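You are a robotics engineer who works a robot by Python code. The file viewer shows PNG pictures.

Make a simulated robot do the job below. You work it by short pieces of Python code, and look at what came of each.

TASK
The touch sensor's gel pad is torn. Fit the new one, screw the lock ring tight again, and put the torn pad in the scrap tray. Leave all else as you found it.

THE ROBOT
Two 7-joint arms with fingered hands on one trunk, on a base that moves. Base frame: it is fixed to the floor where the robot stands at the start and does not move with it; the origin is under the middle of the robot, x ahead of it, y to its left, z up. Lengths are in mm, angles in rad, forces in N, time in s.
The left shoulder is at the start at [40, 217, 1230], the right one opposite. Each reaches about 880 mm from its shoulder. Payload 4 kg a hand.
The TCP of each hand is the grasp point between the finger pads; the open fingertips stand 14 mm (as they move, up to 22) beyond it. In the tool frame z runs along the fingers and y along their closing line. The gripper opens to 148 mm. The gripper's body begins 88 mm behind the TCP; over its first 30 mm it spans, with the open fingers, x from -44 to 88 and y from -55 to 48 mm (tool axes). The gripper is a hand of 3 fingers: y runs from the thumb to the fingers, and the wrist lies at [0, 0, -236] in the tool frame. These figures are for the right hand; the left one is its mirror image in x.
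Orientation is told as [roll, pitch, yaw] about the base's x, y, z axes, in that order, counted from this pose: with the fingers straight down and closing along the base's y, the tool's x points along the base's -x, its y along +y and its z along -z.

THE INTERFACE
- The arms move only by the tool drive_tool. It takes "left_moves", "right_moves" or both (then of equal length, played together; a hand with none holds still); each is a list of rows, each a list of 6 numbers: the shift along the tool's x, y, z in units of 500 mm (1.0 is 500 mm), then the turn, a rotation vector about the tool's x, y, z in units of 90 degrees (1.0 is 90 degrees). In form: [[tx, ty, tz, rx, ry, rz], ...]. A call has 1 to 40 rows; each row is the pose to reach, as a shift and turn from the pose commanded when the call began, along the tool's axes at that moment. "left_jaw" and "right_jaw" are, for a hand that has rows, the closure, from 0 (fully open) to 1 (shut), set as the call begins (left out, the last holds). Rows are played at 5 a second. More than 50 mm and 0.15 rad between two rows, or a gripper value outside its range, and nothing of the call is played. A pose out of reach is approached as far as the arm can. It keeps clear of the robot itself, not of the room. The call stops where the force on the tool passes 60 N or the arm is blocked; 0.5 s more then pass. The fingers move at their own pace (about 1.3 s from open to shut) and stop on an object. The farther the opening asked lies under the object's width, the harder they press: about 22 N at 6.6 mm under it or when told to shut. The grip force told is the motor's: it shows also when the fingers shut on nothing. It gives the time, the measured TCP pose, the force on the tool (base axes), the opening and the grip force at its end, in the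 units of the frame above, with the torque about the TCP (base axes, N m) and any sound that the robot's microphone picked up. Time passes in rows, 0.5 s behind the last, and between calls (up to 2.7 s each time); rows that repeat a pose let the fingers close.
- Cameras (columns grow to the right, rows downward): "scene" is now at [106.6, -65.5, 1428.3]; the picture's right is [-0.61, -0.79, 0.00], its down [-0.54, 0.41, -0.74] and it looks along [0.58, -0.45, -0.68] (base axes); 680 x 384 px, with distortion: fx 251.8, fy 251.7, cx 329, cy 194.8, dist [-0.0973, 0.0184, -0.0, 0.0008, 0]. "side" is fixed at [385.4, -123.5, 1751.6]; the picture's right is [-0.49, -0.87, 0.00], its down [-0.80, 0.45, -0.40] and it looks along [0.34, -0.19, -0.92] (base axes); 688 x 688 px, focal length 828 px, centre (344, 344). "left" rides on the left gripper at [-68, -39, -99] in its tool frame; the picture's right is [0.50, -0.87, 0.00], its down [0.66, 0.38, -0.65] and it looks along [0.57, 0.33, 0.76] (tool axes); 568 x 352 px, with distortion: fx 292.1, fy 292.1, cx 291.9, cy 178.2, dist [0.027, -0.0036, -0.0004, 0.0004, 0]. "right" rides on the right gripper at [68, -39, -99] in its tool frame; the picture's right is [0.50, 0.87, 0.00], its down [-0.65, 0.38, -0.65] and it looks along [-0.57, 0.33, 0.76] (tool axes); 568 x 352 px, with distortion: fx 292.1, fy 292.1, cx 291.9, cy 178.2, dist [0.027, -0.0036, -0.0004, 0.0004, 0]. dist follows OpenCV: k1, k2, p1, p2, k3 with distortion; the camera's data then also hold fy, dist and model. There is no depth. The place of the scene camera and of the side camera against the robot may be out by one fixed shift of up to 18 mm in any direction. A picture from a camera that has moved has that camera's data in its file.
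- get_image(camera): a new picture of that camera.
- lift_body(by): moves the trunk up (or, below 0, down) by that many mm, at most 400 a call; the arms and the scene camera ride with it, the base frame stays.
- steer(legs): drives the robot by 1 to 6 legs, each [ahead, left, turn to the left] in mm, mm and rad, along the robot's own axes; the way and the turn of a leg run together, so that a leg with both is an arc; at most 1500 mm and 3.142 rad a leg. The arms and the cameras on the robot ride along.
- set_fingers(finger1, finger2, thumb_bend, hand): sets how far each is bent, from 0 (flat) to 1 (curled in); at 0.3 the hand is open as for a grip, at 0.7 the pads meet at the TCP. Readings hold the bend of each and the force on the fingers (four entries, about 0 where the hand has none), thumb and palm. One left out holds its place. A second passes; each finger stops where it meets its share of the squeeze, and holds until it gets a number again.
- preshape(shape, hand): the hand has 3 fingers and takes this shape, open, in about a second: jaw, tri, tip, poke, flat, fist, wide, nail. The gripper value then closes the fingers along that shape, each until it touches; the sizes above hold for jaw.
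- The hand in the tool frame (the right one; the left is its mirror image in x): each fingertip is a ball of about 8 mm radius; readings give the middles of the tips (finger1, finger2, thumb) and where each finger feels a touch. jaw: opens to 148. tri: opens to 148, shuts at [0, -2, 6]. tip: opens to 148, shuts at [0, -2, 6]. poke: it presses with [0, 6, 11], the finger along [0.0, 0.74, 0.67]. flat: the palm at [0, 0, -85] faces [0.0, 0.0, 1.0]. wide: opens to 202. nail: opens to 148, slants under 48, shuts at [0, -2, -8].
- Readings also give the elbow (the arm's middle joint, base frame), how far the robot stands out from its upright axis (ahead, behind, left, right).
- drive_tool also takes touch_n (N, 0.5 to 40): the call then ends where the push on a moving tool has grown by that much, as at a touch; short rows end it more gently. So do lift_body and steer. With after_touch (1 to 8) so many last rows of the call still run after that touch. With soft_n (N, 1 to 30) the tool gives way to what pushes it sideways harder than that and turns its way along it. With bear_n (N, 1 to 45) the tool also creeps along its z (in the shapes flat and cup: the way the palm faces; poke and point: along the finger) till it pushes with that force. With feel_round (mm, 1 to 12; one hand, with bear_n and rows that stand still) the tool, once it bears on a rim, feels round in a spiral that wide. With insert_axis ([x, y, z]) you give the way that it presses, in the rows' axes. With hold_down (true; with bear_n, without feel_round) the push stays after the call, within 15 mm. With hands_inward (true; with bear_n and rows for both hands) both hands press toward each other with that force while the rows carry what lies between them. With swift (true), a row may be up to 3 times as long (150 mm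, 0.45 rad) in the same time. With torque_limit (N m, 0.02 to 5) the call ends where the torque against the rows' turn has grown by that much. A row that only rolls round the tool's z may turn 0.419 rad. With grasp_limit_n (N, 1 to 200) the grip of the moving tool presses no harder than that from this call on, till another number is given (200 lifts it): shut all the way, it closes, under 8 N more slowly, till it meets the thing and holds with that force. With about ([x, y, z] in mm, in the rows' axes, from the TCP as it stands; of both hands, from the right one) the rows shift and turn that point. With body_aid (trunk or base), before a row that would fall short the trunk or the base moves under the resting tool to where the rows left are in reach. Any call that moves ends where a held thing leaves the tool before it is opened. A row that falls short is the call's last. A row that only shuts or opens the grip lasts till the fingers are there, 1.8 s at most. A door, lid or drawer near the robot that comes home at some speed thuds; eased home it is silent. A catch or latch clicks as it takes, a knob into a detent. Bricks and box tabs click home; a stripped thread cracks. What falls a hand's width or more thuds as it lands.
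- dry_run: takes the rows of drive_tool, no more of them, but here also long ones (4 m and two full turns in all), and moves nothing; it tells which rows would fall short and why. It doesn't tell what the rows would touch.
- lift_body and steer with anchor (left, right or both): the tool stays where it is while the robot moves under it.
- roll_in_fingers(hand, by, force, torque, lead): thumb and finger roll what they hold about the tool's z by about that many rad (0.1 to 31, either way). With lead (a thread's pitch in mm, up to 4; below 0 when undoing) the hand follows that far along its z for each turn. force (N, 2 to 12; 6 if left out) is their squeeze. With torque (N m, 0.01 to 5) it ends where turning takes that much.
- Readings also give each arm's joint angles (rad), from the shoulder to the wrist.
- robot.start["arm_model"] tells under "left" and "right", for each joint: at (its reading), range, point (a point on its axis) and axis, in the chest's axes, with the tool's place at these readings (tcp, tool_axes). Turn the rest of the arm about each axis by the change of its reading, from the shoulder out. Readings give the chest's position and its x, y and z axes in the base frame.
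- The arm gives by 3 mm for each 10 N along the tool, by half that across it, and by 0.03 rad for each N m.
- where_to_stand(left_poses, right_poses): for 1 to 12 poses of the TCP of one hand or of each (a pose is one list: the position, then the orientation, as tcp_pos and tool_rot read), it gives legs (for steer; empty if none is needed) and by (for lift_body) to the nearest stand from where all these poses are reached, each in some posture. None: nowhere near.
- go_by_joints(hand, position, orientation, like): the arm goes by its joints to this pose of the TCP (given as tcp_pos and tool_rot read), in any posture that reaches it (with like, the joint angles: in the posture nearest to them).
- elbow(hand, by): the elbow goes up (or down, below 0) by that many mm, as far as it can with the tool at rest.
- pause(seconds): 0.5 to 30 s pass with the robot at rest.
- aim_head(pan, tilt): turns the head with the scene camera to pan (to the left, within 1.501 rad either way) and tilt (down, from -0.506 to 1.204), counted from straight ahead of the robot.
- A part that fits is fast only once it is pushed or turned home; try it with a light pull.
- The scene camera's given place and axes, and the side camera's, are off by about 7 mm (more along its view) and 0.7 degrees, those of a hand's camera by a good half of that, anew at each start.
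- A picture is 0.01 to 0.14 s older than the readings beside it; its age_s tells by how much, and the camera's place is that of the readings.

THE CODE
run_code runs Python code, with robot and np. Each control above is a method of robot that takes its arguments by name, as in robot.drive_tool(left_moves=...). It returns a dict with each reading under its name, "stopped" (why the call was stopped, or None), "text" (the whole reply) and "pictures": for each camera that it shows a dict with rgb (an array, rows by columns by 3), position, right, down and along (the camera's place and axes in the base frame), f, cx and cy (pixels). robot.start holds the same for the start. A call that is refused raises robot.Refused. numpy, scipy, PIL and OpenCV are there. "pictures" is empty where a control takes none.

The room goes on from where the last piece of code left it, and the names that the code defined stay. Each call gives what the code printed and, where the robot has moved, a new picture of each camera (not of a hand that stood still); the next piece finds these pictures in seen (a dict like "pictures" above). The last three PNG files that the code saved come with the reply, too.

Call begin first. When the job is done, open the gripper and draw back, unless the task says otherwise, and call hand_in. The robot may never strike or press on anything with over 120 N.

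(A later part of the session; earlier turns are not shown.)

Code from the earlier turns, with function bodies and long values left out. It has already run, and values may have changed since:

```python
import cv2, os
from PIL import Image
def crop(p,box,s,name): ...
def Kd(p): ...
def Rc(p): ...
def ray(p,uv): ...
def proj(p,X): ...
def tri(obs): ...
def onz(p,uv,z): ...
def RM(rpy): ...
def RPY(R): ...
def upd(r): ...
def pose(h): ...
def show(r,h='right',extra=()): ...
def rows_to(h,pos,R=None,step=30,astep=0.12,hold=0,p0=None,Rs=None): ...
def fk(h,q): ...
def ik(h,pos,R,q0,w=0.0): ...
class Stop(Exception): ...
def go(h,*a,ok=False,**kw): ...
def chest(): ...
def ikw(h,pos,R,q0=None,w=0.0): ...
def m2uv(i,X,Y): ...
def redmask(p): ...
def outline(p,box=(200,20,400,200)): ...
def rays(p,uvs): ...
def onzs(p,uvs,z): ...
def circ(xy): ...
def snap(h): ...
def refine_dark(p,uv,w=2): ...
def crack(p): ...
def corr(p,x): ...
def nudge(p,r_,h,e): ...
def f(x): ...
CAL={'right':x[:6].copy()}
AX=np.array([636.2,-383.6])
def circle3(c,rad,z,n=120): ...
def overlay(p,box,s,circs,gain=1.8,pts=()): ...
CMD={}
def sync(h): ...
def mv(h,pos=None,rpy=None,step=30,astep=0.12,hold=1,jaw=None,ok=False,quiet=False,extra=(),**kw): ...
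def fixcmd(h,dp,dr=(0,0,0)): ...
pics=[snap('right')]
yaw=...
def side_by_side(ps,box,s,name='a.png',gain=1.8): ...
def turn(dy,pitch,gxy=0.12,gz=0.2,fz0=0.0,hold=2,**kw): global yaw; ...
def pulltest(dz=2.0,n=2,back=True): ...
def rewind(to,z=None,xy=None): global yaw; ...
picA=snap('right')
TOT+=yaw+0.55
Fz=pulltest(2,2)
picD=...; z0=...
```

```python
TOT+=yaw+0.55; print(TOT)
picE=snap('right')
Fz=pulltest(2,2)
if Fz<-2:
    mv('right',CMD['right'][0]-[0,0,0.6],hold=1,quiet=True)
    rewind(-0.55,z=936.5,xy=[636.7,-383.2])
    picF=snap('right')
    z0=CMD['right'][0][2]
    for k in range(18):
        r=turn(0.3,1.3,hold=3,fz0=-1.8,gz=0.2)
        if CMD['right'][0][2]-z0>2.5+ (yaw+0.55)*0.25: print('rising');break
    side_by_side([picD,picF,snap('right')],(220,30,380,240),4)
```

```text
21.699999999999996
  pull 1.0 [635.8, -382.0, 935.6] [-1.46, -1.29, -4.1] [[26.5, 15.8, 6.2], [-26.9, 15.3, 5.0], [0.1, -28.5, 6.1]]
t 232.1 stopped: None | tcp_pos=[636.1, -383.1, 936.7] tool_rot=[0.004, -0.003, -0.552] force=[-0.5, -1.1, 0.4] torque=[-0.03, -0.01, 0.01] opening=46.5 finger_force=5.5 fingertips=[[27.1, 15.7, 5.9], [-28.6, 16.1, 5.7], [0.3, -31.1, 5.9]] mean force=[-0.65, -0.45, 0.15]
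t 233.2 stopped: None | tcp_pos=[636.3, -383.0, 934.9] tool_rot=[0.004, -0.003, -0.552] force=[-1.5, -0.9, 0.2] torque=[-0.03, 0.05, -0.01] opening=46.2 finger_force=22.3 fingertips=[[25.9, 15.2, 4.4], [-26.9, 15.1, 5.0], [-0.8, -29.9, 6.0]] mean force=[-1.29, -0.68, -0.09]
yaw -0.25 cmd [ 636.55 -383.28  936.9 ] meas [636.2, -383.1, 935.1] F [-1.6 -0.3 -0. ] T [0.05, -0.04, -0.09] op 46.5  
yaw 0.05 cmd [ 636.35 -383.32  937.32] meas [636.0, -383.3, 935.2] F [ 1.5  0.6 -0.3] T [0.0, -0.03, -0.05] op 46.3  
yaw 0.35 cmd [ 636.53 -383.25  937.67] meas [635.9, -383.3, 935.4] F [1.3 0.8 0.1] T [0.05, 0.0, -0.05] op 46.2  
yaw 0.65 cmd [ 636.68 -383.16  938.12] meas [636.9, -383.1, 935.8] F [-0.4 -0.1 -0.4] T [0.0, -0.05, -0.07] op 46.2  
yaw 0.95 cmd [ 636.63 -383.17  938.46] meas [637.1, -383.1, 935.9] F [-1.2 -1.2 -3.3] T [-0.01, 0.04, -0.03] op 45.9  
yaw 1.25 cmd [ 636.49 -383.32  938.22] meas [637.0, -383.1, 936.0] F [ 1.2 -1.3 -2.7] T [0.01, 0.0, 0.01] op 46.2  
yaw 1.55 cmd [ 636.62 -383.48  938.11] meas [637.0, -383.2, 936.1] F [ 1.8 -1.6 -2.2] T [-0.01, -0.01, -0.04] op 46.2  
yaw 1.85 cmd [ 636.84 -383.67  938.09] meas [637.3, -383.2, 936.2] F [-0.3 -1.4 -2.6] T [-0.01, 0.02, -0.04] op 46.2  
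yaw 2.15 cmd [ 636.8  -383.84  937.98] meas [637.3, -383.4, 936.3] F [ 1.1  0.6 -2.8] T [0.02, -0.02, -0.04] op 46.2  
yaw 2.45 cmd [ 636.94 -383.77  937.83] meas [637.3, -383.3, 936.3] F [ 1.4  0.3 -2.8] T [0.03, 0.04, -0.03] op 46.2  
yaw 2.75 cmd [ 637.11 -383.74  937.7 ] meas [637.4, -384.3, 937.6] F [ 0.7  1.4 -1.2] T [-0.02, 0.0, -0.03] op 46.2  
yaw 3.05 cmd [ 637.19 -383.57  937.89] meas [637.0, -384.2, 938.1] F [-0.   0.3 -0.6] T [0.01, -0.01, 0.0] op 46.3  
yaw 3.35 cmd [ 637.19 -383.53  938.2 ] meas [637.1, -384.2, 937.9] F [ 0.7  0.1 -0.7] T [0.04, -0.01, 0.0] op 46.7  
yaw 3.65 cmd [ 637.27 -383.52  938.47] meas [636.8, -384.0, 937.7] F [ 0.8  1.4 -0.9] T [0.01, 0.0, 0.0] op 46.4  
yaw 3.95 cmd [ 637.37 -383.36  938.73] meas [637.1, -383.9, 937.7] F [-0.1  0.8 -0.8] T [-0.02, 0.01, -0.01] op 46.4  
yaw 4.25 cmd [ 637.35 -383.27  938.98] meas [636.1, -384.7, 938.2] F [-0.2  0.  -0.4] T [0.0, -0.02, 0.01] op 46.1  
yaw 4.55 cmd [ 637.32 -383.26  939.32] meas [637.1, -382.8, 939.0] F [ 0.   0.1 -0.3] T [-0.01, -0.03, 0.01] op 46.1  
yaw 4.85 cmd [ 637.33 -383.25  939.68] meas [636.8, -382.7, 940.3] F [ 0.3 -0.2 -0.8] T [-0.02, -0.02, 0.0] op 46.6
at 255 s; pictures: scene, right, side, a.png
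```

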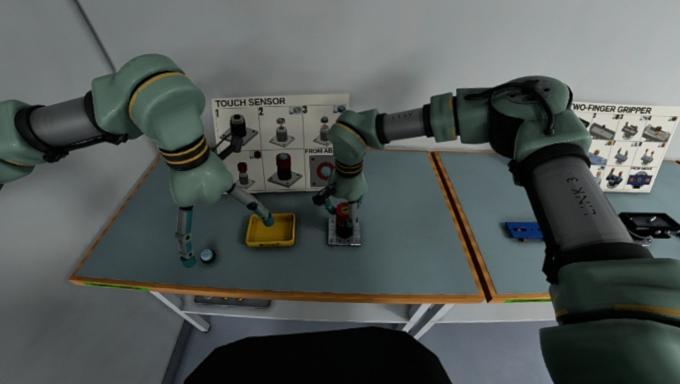

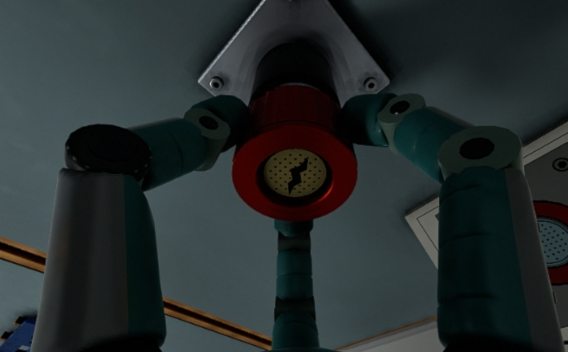

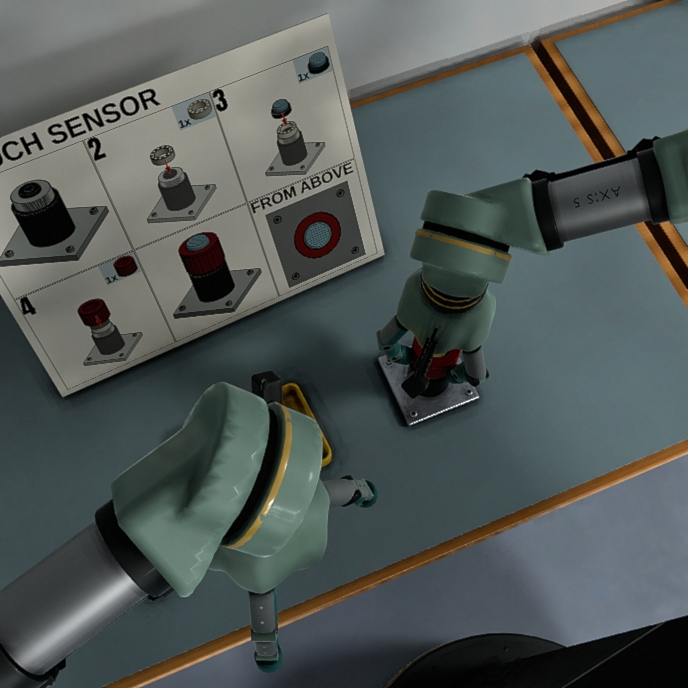

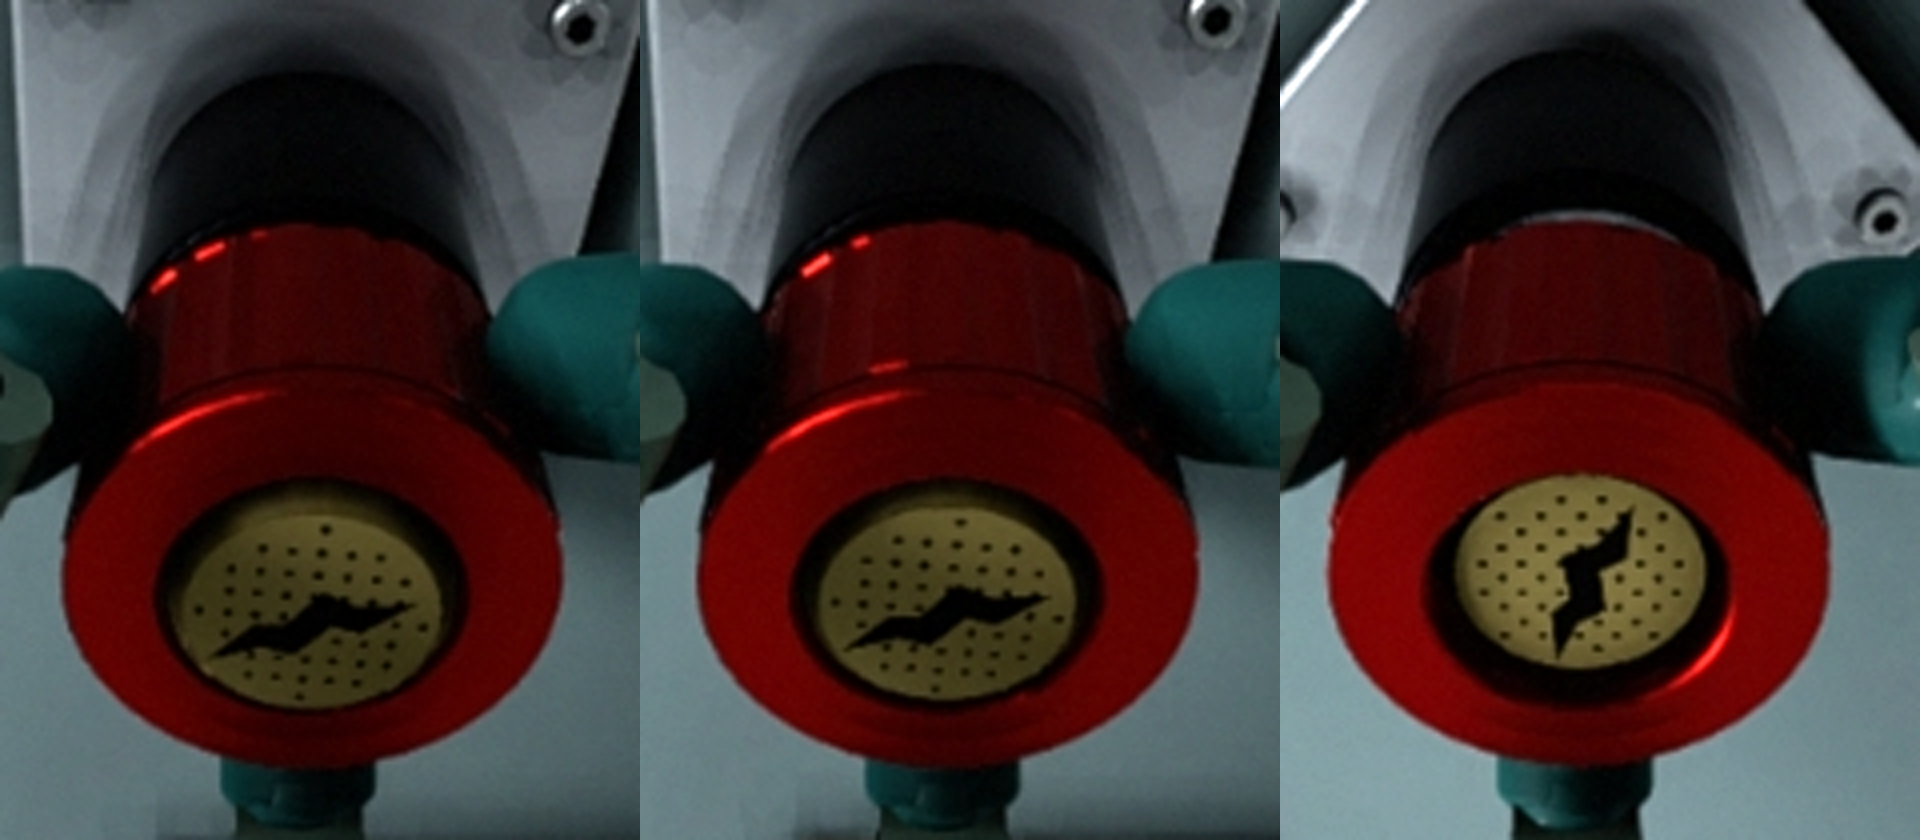

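```python
FREE=dict(p=CMD['right'][0].copy(),yaw=yaw,tips=r['right_fingertips'])
ps=[]
p=CMD['right'][0].copy(); p[:2]=[637.0,-383.4]
for k in range(10):
    p[2]+=4
    r=mv('right',p,step=2,hold=2,quiet=True);F=np.array(r['right_mean force'])
    print(p.round(1),r['right_tcp_pos'],F,r['right_torque'])
    if k in (2,5,9): ps.append(snap('right'))
    if np.linalg.norm(F)>3: break
side_by_side(ps,(220,0,380,240),4)
```

```text
[ 637.  -383.4  943.7] [635.6, -383.8, 943.4] [ 0.02  0.21 -0.36] [0.0, 0.0, 0.01]
[ 637.  -383.4  947.7] [636.3, -381.7, 949.2] [ 0.07  0.29 -0.93] [0.03, 0.01, 0.0]
[ 637.  -383.4  951.7] [636.5, -382.3, 952.7] [-0.29  0.04 -1.28] [0.0, 0.0, 0.02]
[ 637.  -383.4  955.7] [636.1, -384.8, 956.3] [ 0.15 -0.16 -1.01] [0.0, -0.04, 0.01]
[ 637.  -383.4  959.7] [636.2, -384.3, 959.2] [-0.25  0.03 -0.25] [0.01, 0.0, 0.02]
[ 637.  -383.4  963.7] [636.2, -383.4, 963.3] [ 0.07  0.16 -0.53] [-0.01, 0.03, 0.01]
[ 637.  -383.4  967.7] [637.2, -384.9, 968.5] [ 0.39 -0.24 -0.7 ] [0.01, -0.01, 0.02]
[ 637.  -383.4  971.7] [637.5, -384.5, 970.8] [ 0.02  0.42 -0.66] [0.03, -0.02, 0.01]
[ 637.  -383.4  975.7] [637.5, -384.2, 976.7] [ 0.33  0.15 -0.5 ] [0.04, 0.03, 0.01]
[ 637.  -383.4  979.7] [637.3, -383.1, 980.5] [-0.17  0.08 -0.22] [-0.01, 0.0, 0.02]
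at 265 s; pictures: scene, right, side, a.png
```

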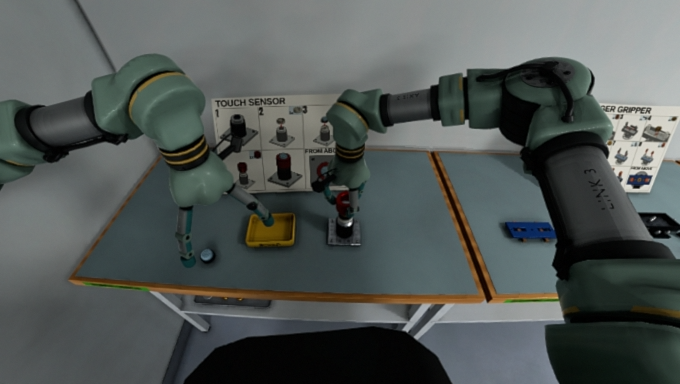

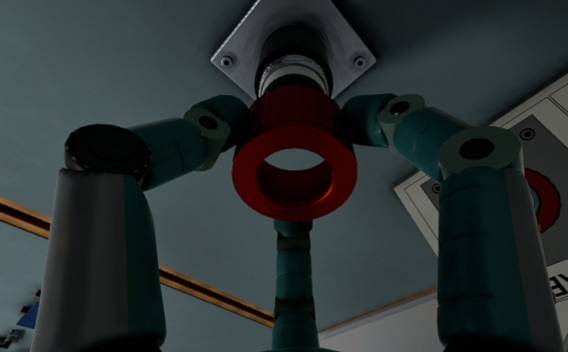

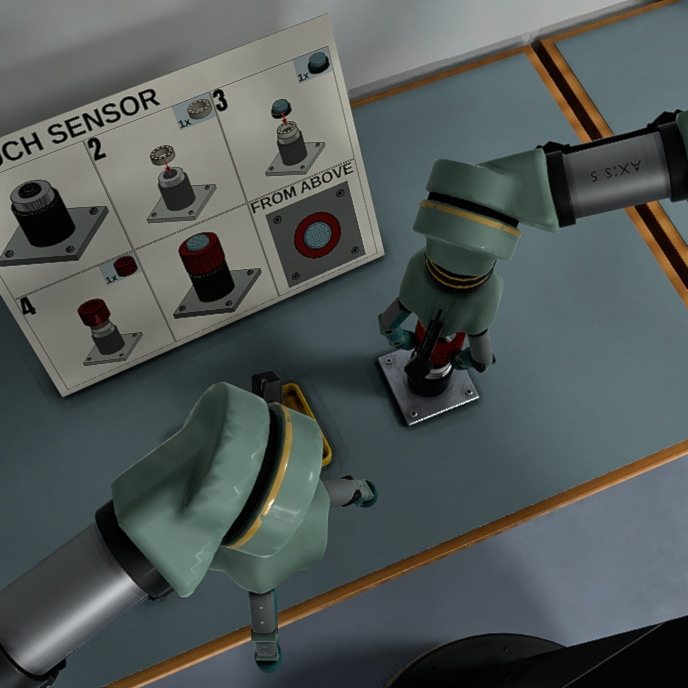

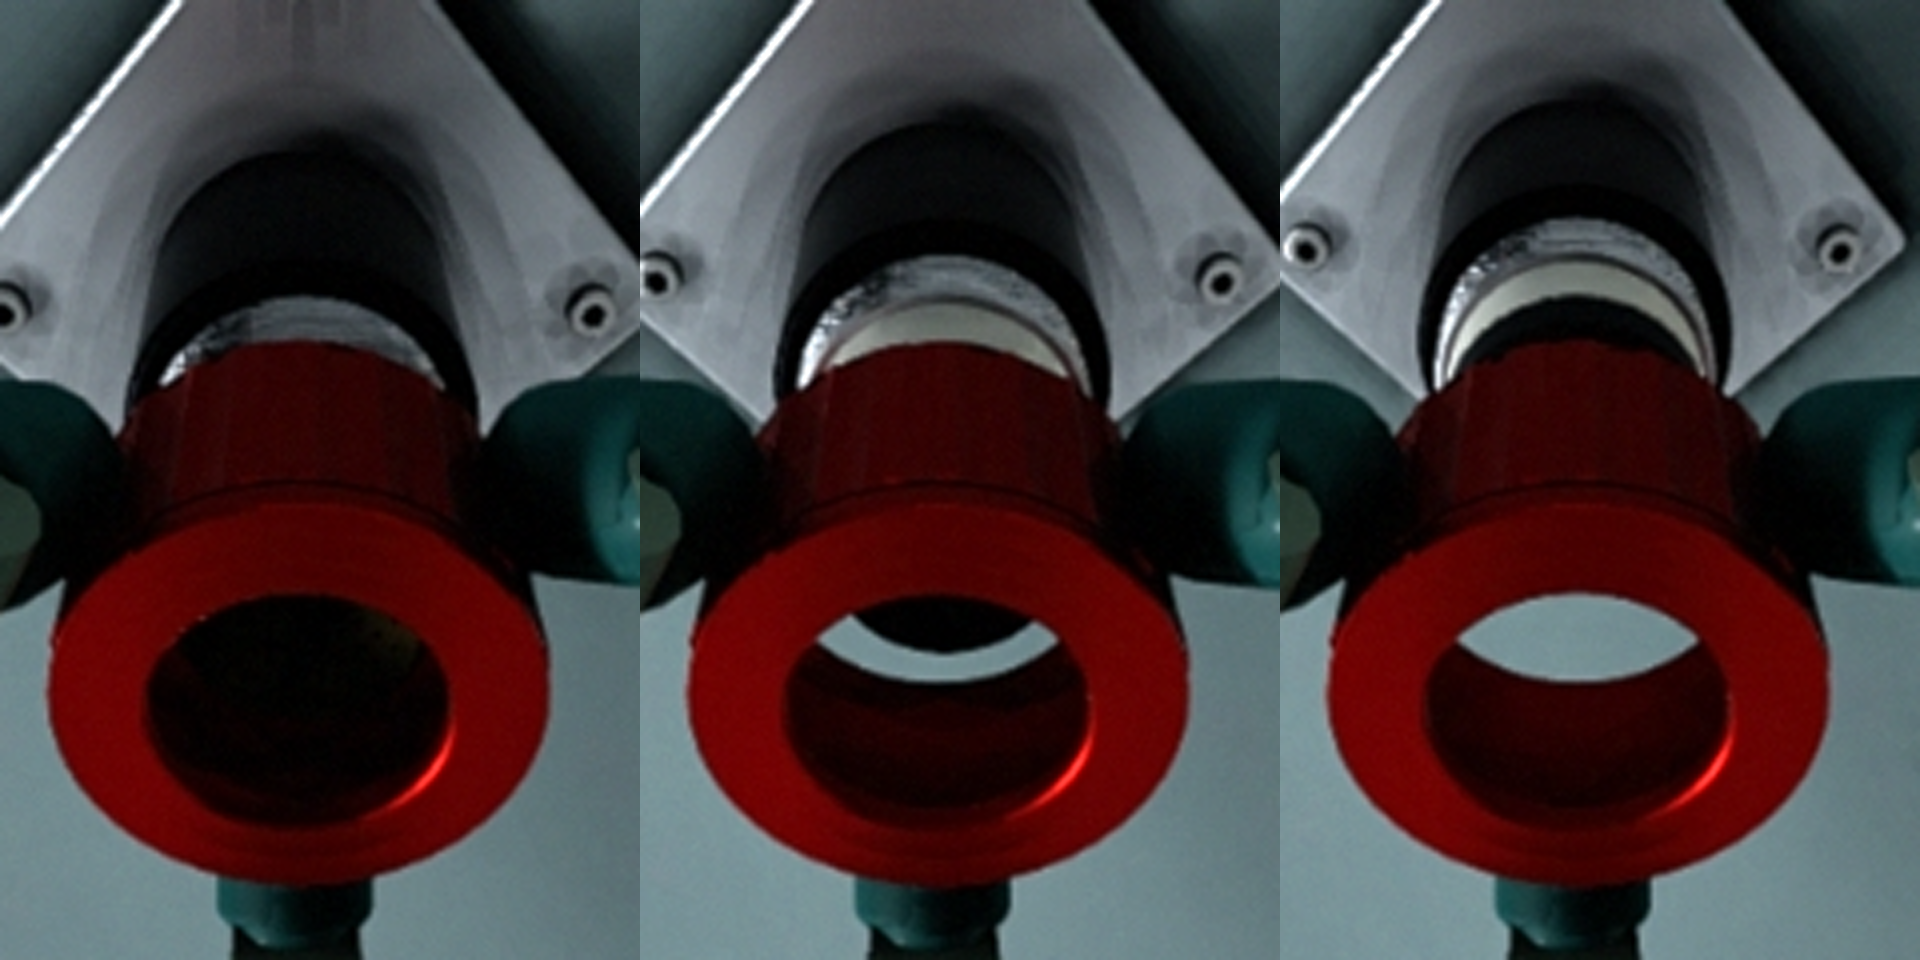

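```python
r=mv('right',[637,-383.4,1020],step=15)
r=mv('right',[625,-470,1020],[0,0,2.9],step=15,astep=0.12)
r=mv('right',[600,-500,985],[0,0,1.05],step=15,astep=0.12,hold=2);yaw=1.05
pa=corr(snap('right'),CAL['right'])
print(proj(pa,[[*AX,930]]))
```

```text
t 266.0 stopped: None | tcp_pos=[635.9, -384.5, 1020.9] tool_rot=[0.005, -0.002, -1.435] force=[-0.6, 0.4, -0.1] torque=[-0.02, 0.0, 0.0] opening=46.7 finger_force=22.0
t 269.8 stopped: None | tcp_pos=[624.9, -471.9, 1019.3] tool_rot=[-0.006, -0.005, 2.901] force=[-0.5, 0.7, -0.7] torque=[0.0, -0.03, 0.04] opening=46.7 finger_force=22.9
t 274.1 stopped: None | tcp_pos=[598.7, -500.5, 985.4] tool_rot=[0.003, -0.005, 1.052] force=[0.8, -0.3, -1.4] torque=[-0.02, 0.0, -0.02] opening=46.3 finger_force=22.1
[[249.87908526 232.01771349]]
at 274 s; pictures: scene, right, side
```

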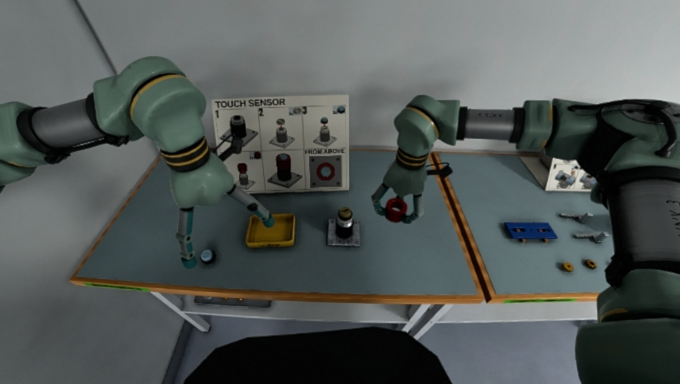

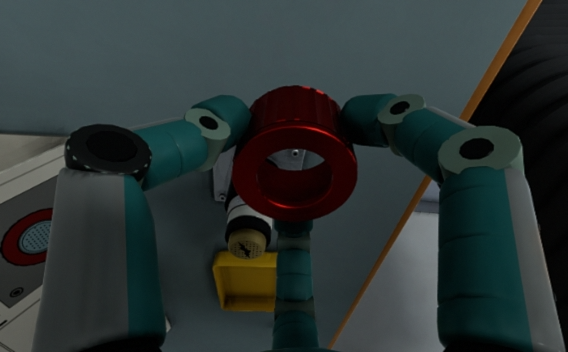

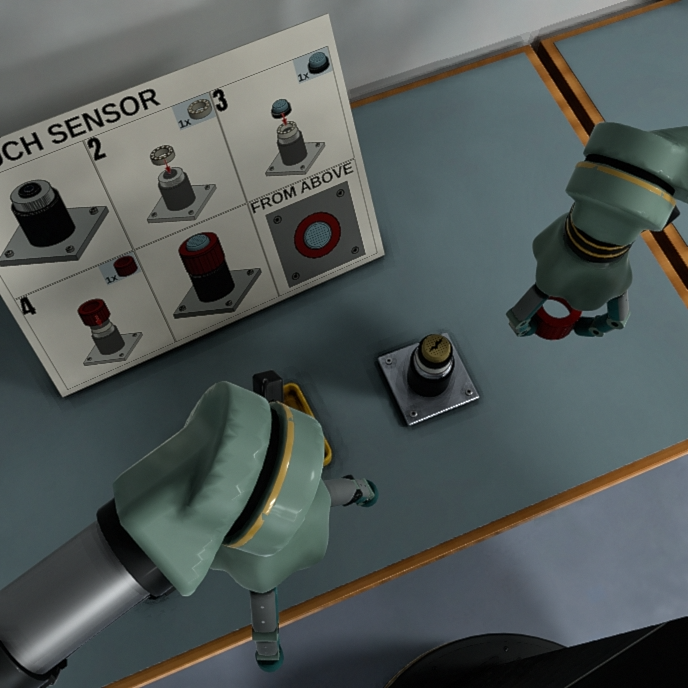

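```python
r=mv('right',[592,-495,945],[0,0,1.05],step=15,hold=2)
pa=corr(snap('right'),CAL['right'])
u=proj(pa,[[*AX,925]])[0].astype(int);print(u)
box=(u[0]-55,u[1]-65,u[0]+55,min(352,u[1]+55))
circs=[(AX,24.5,908,(0,255,0)),(AX,20,918,(255,255,0)),(AX,18.5,927,(0,255,255)),(AX,18.5,935,(255,0,255)),(AX,13,948.7,(255,0,0))]
Image.fromarray(np.hstack([overlay(pa,box,8,[]),overlay(pa,box,8,circs)])[::-1,::-1]).save('a.png')
```

```text
t 275.1 stopped: None | tcp_pos=[591.2, -496.2, 944.7] tool_rot=[0.003, -0.005, 1.052] force=[0.3, -0.4, -1.2] torque=[0.01, -0.03, -0.03] opening=46.3 finger_force=22.4
[233 266]
at 275 s; pictures: scene, right, side, a.png
```

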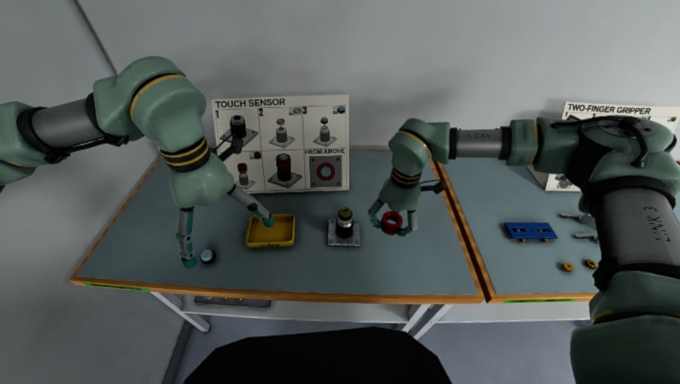

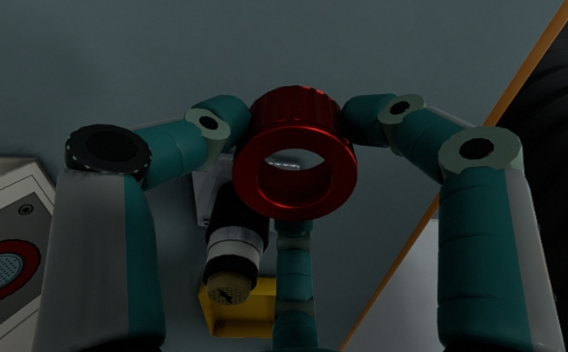

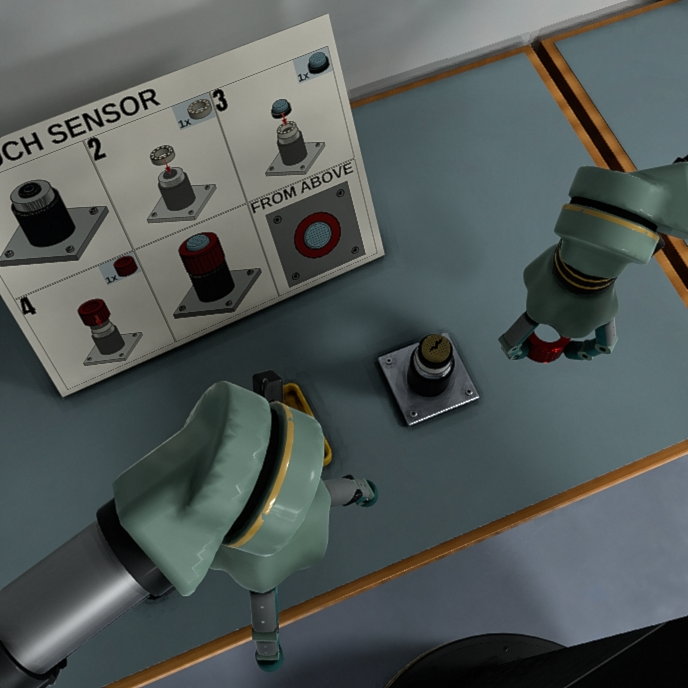

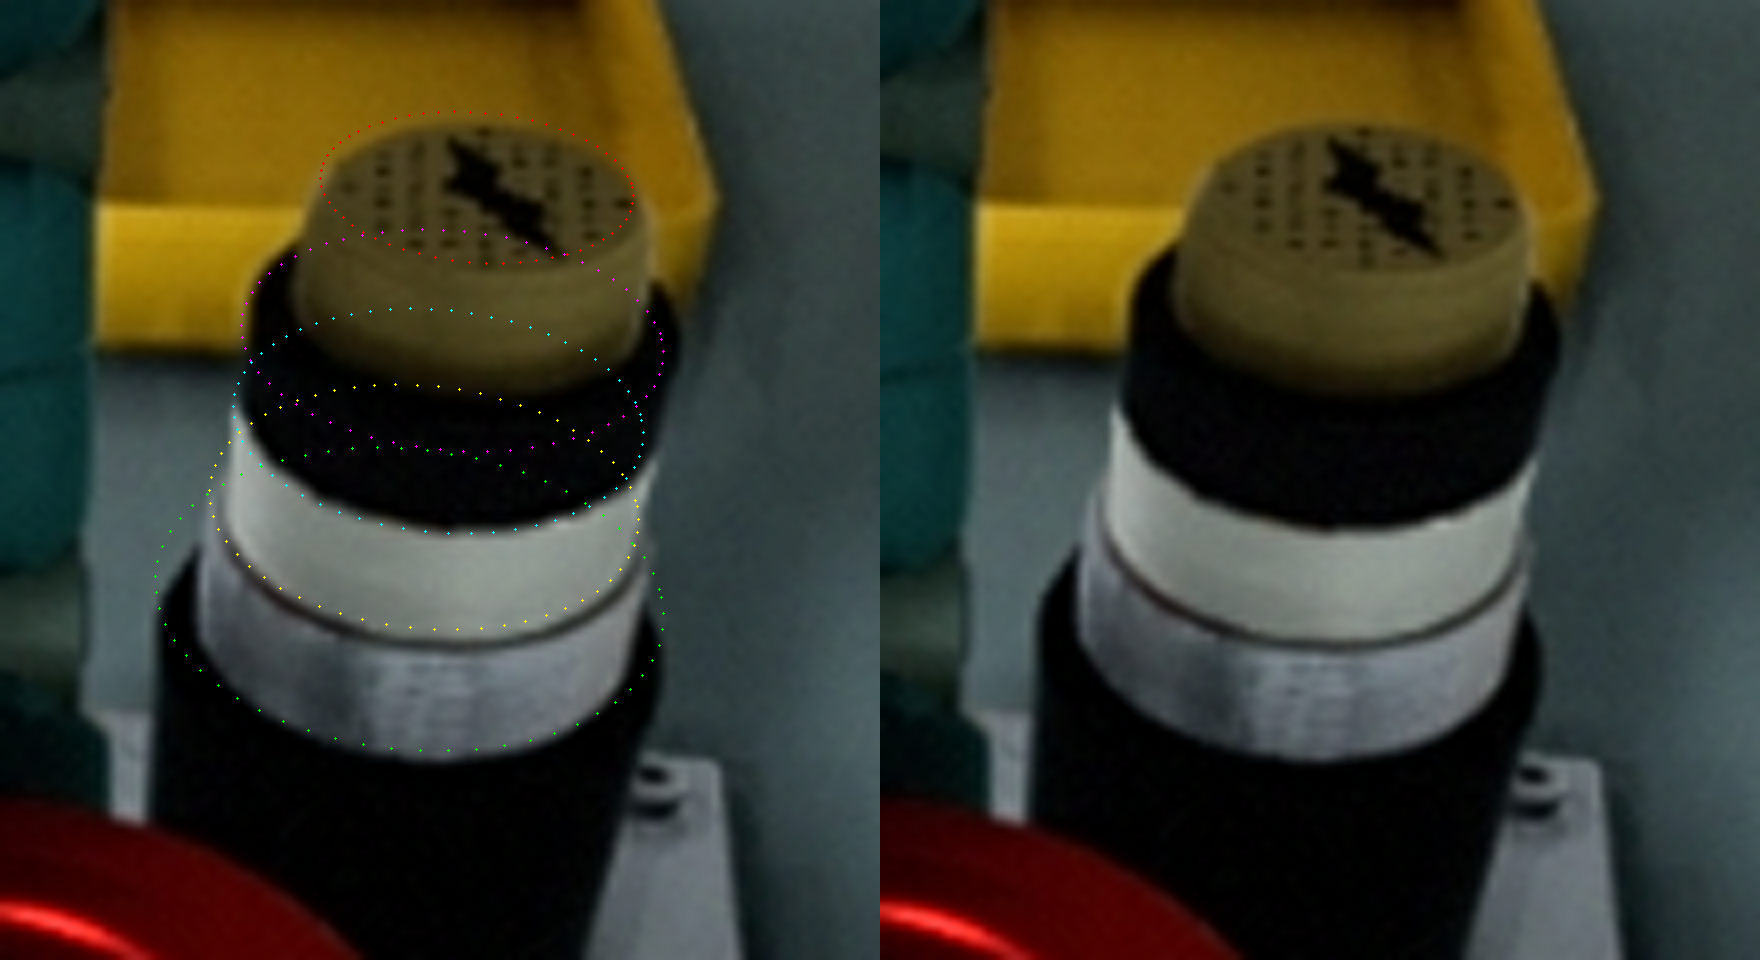

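```python
refR=pa
r=mv('right',[575,-590,975],[0,0,1.0],step=20,hold=1);yaw=1.0
sync('left')
lv=[]
r=mv('left',[577,-17,1000],[0,0,0.6],step=25,hold=1,jaw=0.3,extra=('elbow',))
for pos,rpy in [([577,-17,930],[0,0,0.0]),([577,-17,920],[0,0,1.5]),([577,-17,920],[0,0,3.0]),([520,-5,905],[0,0,2.6]),([577,-17,925],[0,0,0.5]),([577,-17,925],[0,0,-1.5])]:
    r=mv('left',pos,rpy,step=20,astep=0.13,hold=2,extra=('elbow',))
    lv.append((r,snap('left')))
ims=[np.asarray(p['rgb']) for _,p in lv]
Image.fromarray(np.vstack([np.hstack(ims[:3]),np.hstack(ims[3:6])])).save('a.png')
```

```text
t 276.9 stopped: None | tcp_pos=[574.2, -591.0, 975.6] tool_rot=[0.001, 0.001, 1.001] force=[-0.4, 0.3, -0.4] torque=[-0.01, 0.03, 0.02] opening=46.3 finger_force=22.2
t 279.6 stopped: None | tcp_pos=[577.1, -17.4, 1001.1] tool_rot=[-0.002, -0.002, 0.6] force=[0.0, -0.2, 0.1] torque=[-0.02, 0.04, 0.02] opening=102.1 finger_force=0.0 elbow=[392.7, 198.8, 1234.7]
t 281.1 stopped: None | tcp_pos=[576.4, -17.7, 931.8] tool_rot=[0.0, 0.002, 0.002] force=[-0.8, -0.4, -0.7] torque=[0.0, 0.02, -0.01] opening=102.1 finger_force=0.1 elbow=[394.3, 193.9, 1208.7]
t 283.9 stopped: None | tcp_pos=[577.5, -17.8, 922.1] tool_rot=[0.0, 0.0, 1.502] force=[1.0, 0.7, 0.3] torque=[-0.03, 0.01, -0.02] opening=102.1 finger_force=0.1 elbow=[387.6, 197.1, 1169.8]
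t 286.8 stopped: None | tcp_pos=[577.5, -17.5, 921.9] tool_rot=[0.002, -0.001, 3.004] force=[0.5, -0.2, 0.0] torque=[-0.04, 0.02, 0.01] opening=102.1 finger_force=0.0 elbow=[382.1, 186.9, 1121.3]
t 288.1 stopped: None | tcp_pos=[520.2, -5.6, 906.4] tool_rot=[-0.003, 0.004, 2.596] force=[0.1, 0.0, 0.1] torque=[0.01, 0.0, 0.01] opening=102.1 finger_force=0.0 elbow=[347.0, 216.2, 1129.8]
t 292.4 stopped: None | tcp_pos=[575.3, -16.1, 925.9] tool_rot=[0.003, 0.0, 0.499] force=[-0.3, 0.7, -0.5] torque=[0.0, -0.02, 0.01] opening=102.1 finger_force=0.1 elbow=[394.5, 195.9, 1192.5]
t 296.4 stopped: None | tcp_pos=[575.2, -17.4, 927.1] tool_rot=[-0.002, 0.005, -1.499] force=[-0.1, 0.8, -0.5] torque=[0.0, -0.01, 0.0] opening=102.1 finger_force=0.1 elbow=[398.8, 193.1, 1236.4]
at 296 s; pictures: scene, right, left, side, a.png
```

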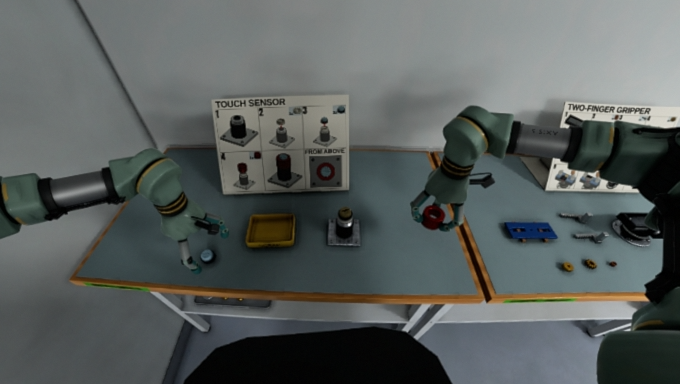

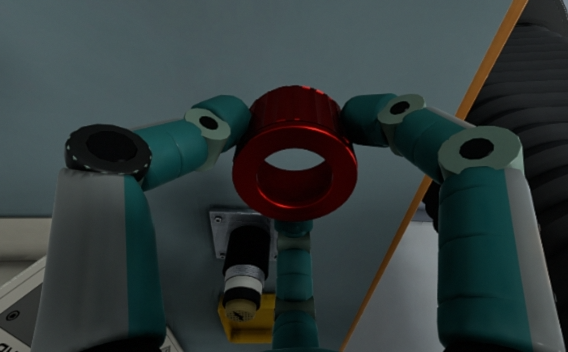

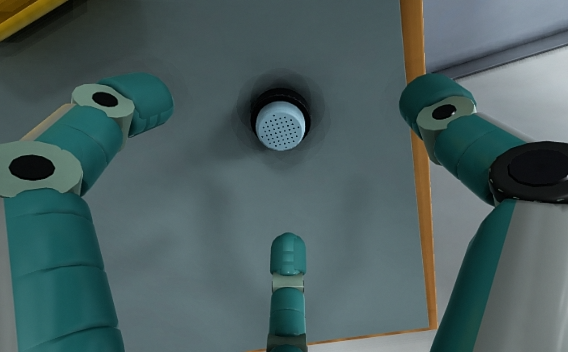

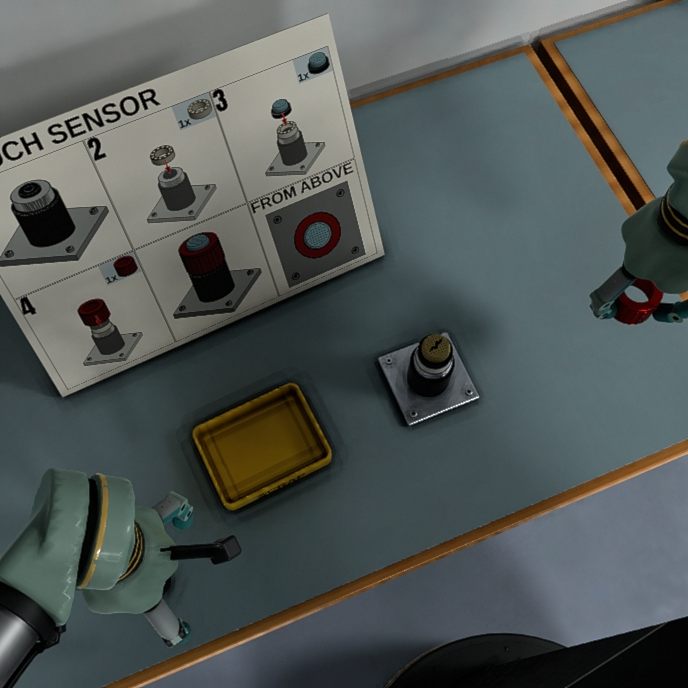

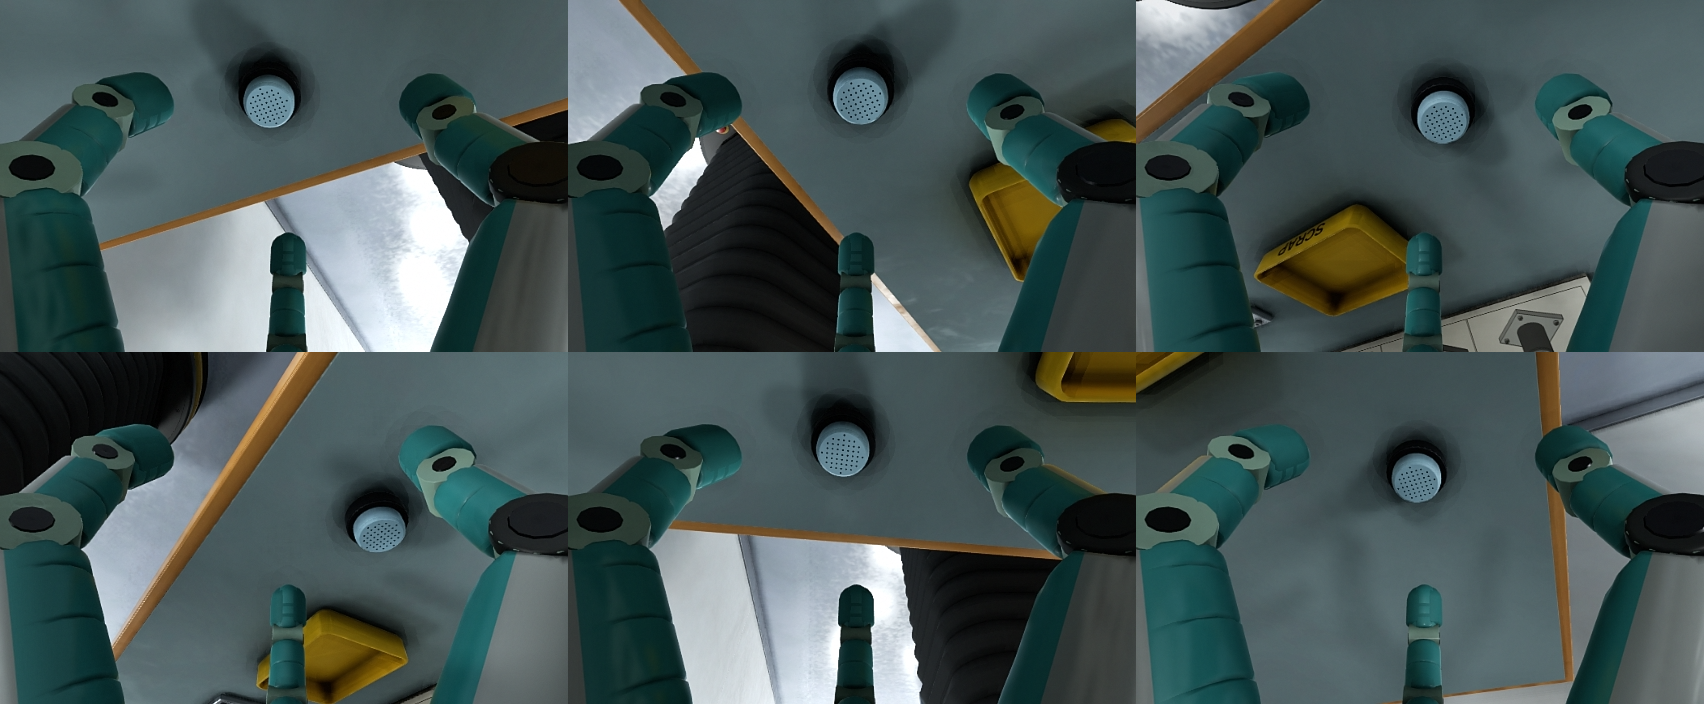

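```python
def padtop(p,guess=None):
    a=np.asarray(p['rgb']).astype(float)
    m=((a[...,2]>120)&(a[...,2]>1.25*a[...,0])&(a[...,2]>a[...,1]*1.05)).astype(np.uint8)
    m=cv2.morphologyEx(m,cv2.MORPH_CLOSE,np.ones((5,5)))
    n,lab,st,ce=cv2.connectedComponentsWithStats(m)
    if guess is None: k=1+st[1:,4].argmax()
    else: k=1+np.argmin(np.linalg.norm(ce[1:]-guess,axis=1)+1000*(st[1:,4]<300))
    mm=cv2.erode((lab==k).astype(np.uint8),np.ones((5,5)))
    g=a[...,2];bg=cv2.morphologyEx(g,cv2.MORPH_CLOSE,np.ones((5,5)))
    d=((bg-g>35)&(mm>0)).astype(np.uint8)
    n2,l2,s2,c2=cv2.connectedComponentsWithStats(d)
    return c2[1:].mean(0),n2-1,ce[k],c2[1:]
tops=[padtop(p,proj(p,[580,-10,875])[0]) for _,p in lv]
print([(t[0].round(1),t[1]) for t in tops])
print(tri([(lv[i][1],tops[i][0]) for i in range(6)]))
ims=[]
for i in (2,3,5):
    u=tops[i][0].astype(int);ims.append(overlay(lv[i][1],(u[0]-45,u[1]-60,u[0]+45,u[1]+35),7,[],gain=1.0))
im=np.hstack(ims)[::-1,::-1];im=(255*(im/255.)**0.55).astype(np.uint8);Image.fromarray(im).save('a.png')
```

```text
[(array([268. , 106.4]), 49), (array([292.1, 101.4]), 49), (array([307.1, 122.9]), 49), (array([380.6, 184. ]), 48), (array([273.9, 102.3]), 49), (array([280., 131.]), 47)]
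(array([584.2,  -7.9, 880.8]), [2.7, 1.3, 1.8, 3.4, 2.0, 2.9])
at 296 s; pictures: a.png
```

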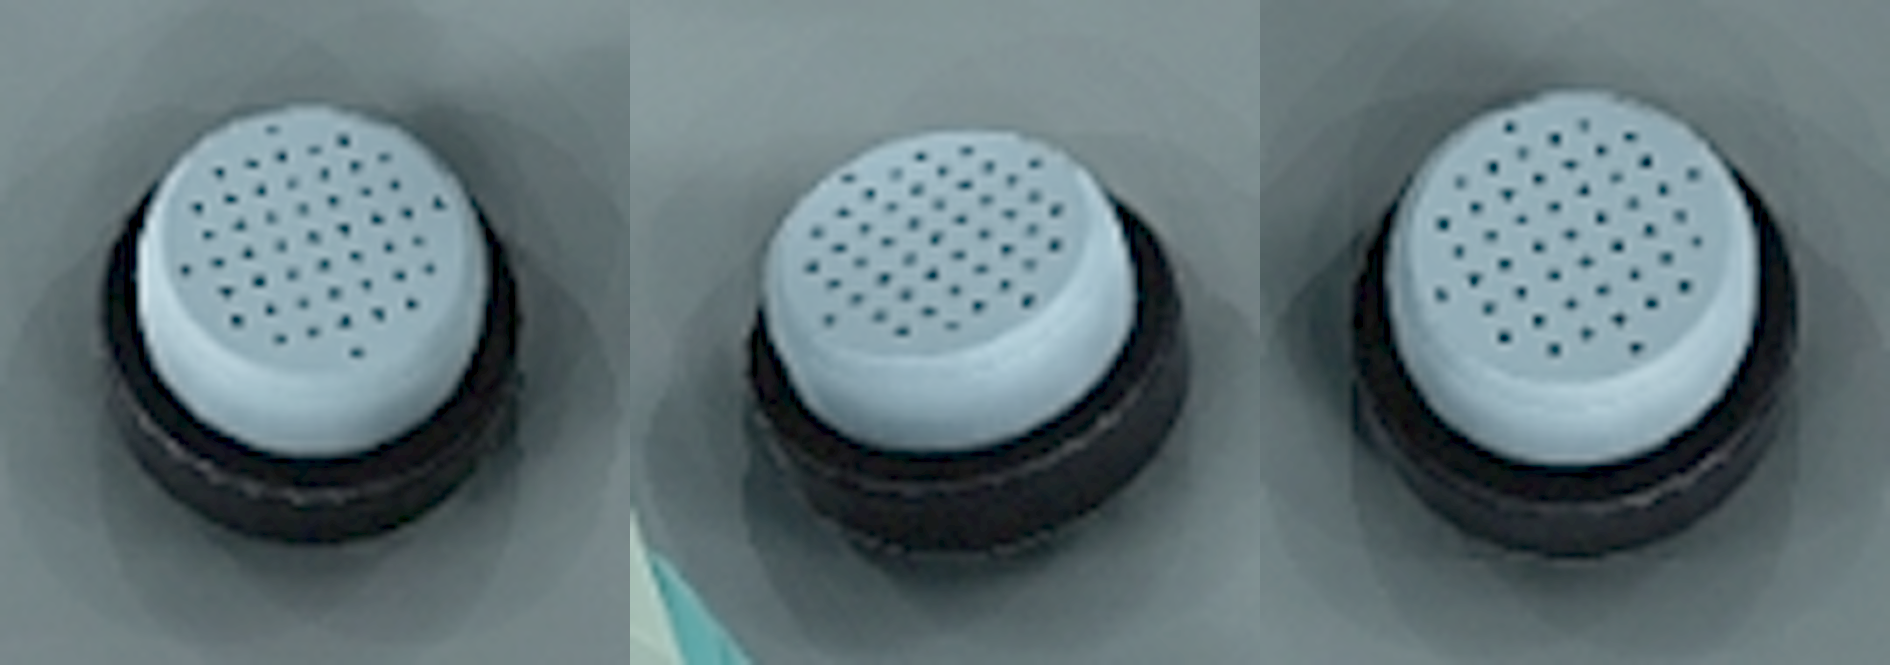

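```python
r=mv('left',[590,-60,1040],[0,0,0.3],step=25,astep=0.13,extra=('elbow',))
print(robot.dry_run(left_moves=rows_to('left',[*AX,1020],RM([0,0,0.3])))['text'])
r=mv('left',[*AX,1020],[0,0,0.3],step=25,hold=2,extra=('elbow','joint angles'))
lv2=[(r,snap('left'))]
for pos,rpy in [([*AX,990],[0,0,0.0]),([*AX,990],[0,0,1.2]),([*AX,990],[0,0,2.4]),([*AX,990],[0,0,3.5]),([585,-360,985],[0,0,2.4])]:
    r=mv('left',pos,rpy,step=20,astep=0.13,hold=2,extra=('joint angles',))
    lv2.append((r,snap('left')))
ims=[np.asarray(p['rgb']) for _,p in lv2]
Image.fromarray(np.vstack([np.hstack(ims[:3]),np.hstack(ims[3:6])])).save('a.png')
```

```text
t 299.8 stopped: None | tcp_pos=[589.1, -59.2, 1040.8] tool_rot=[0.001, -0.002, 0.301] force=[-0.4, -0.4, -0.5] torque=[-0.01, 0.0, 0.01] opening=102.1 finger_force=0.0 elbow=[419.2, 165.7, 1262.0]
every row is in reach
left fingertips at the last pose, as now bent (base frame): [[677.0, -340.0, 1015.0], [578.0, -371.0, 1015.0], [654.0, -441.0, 1015.0]]
t 303.4 stopped: None | tcp_pos=[634.7, -384.2, 1021.8] tool_rot=[0.003, -0.002, 0.3] force=[-0.5, 1.2, -0.6] torque=[-0.04, -0.01, 0.02] opening=102.1 finger_force=0.1 elbow=[504.6, -130.9, 1252.1] joint angles=[1.621, -0.082, -1.553, 1.133, -2.175, 1.955, -0.691]
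t 305.1 stopped: None | tcp_pos=[636.4, -384.8, 991.4] tool_rot=[0.005, 0.001, 0.005] force=[0.2, 0.2, 0.2] torque=[-0.01, -0.02, 0.0] opening=102.1 finger_force=0.0 joint angles=[1.588, -0.086, -1.606, 1.127, -2.143, 1.878, -0.948]
t 307.7 stopped: None | tcp_pos=[636.6, -383.5, 990.5] tool_rot=[0.003, -0.003, 1.203] force=[-0.8, 0.7, 0.3] torque=[0.01, -0.03, 0.01] opening=102.1 finger_force=0.1 joint angles=[1.532, -0.082, -1.478, 1.134, -2.318, 2.011, 0.182]
t 310.2 stopped: None | tcp_pos=[633.9, -382.9, 993.3] tool_rot=[-0.002, -0.004, 2.403] force=[-0.3, -0.9, 0.6] torque=[0.0, 0.0, 0.03] opening=102.1 finger_force=0.1 joint angles=[1.497, -0.089, -1.395, 1.134, -2.442, 2.11, 1.321]
t 312.4 stopped: None | tcp_pos=[635.8, -382.5, 992.9] tool_rot=[0.002, -0.005, -2.782] force=[-0.4, -0.5, -0.4] torque=[0.0, -0.01, 0.02] opening=102.1 finger_force=0.1 joint angles=[1.494, -0.087, -1.381, 1.134, -2.45, 2.115, 2.41]
t 314.8 stopped: None | tcp_pos=[583.5, -359.6, 986.7] tool_rot=[-0.003, 0.001, 2.399] force=[0.0, -0.2, -0.1] torque=[0.01, -0.01, -0.02] opening=102.1 finger_force=0.0 joint angles=[1.552, 0.042, -1.518, 1.477, -2.253, 1.977, 1.614]
at 315 s; pictures: scene, left, side, a.png
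```

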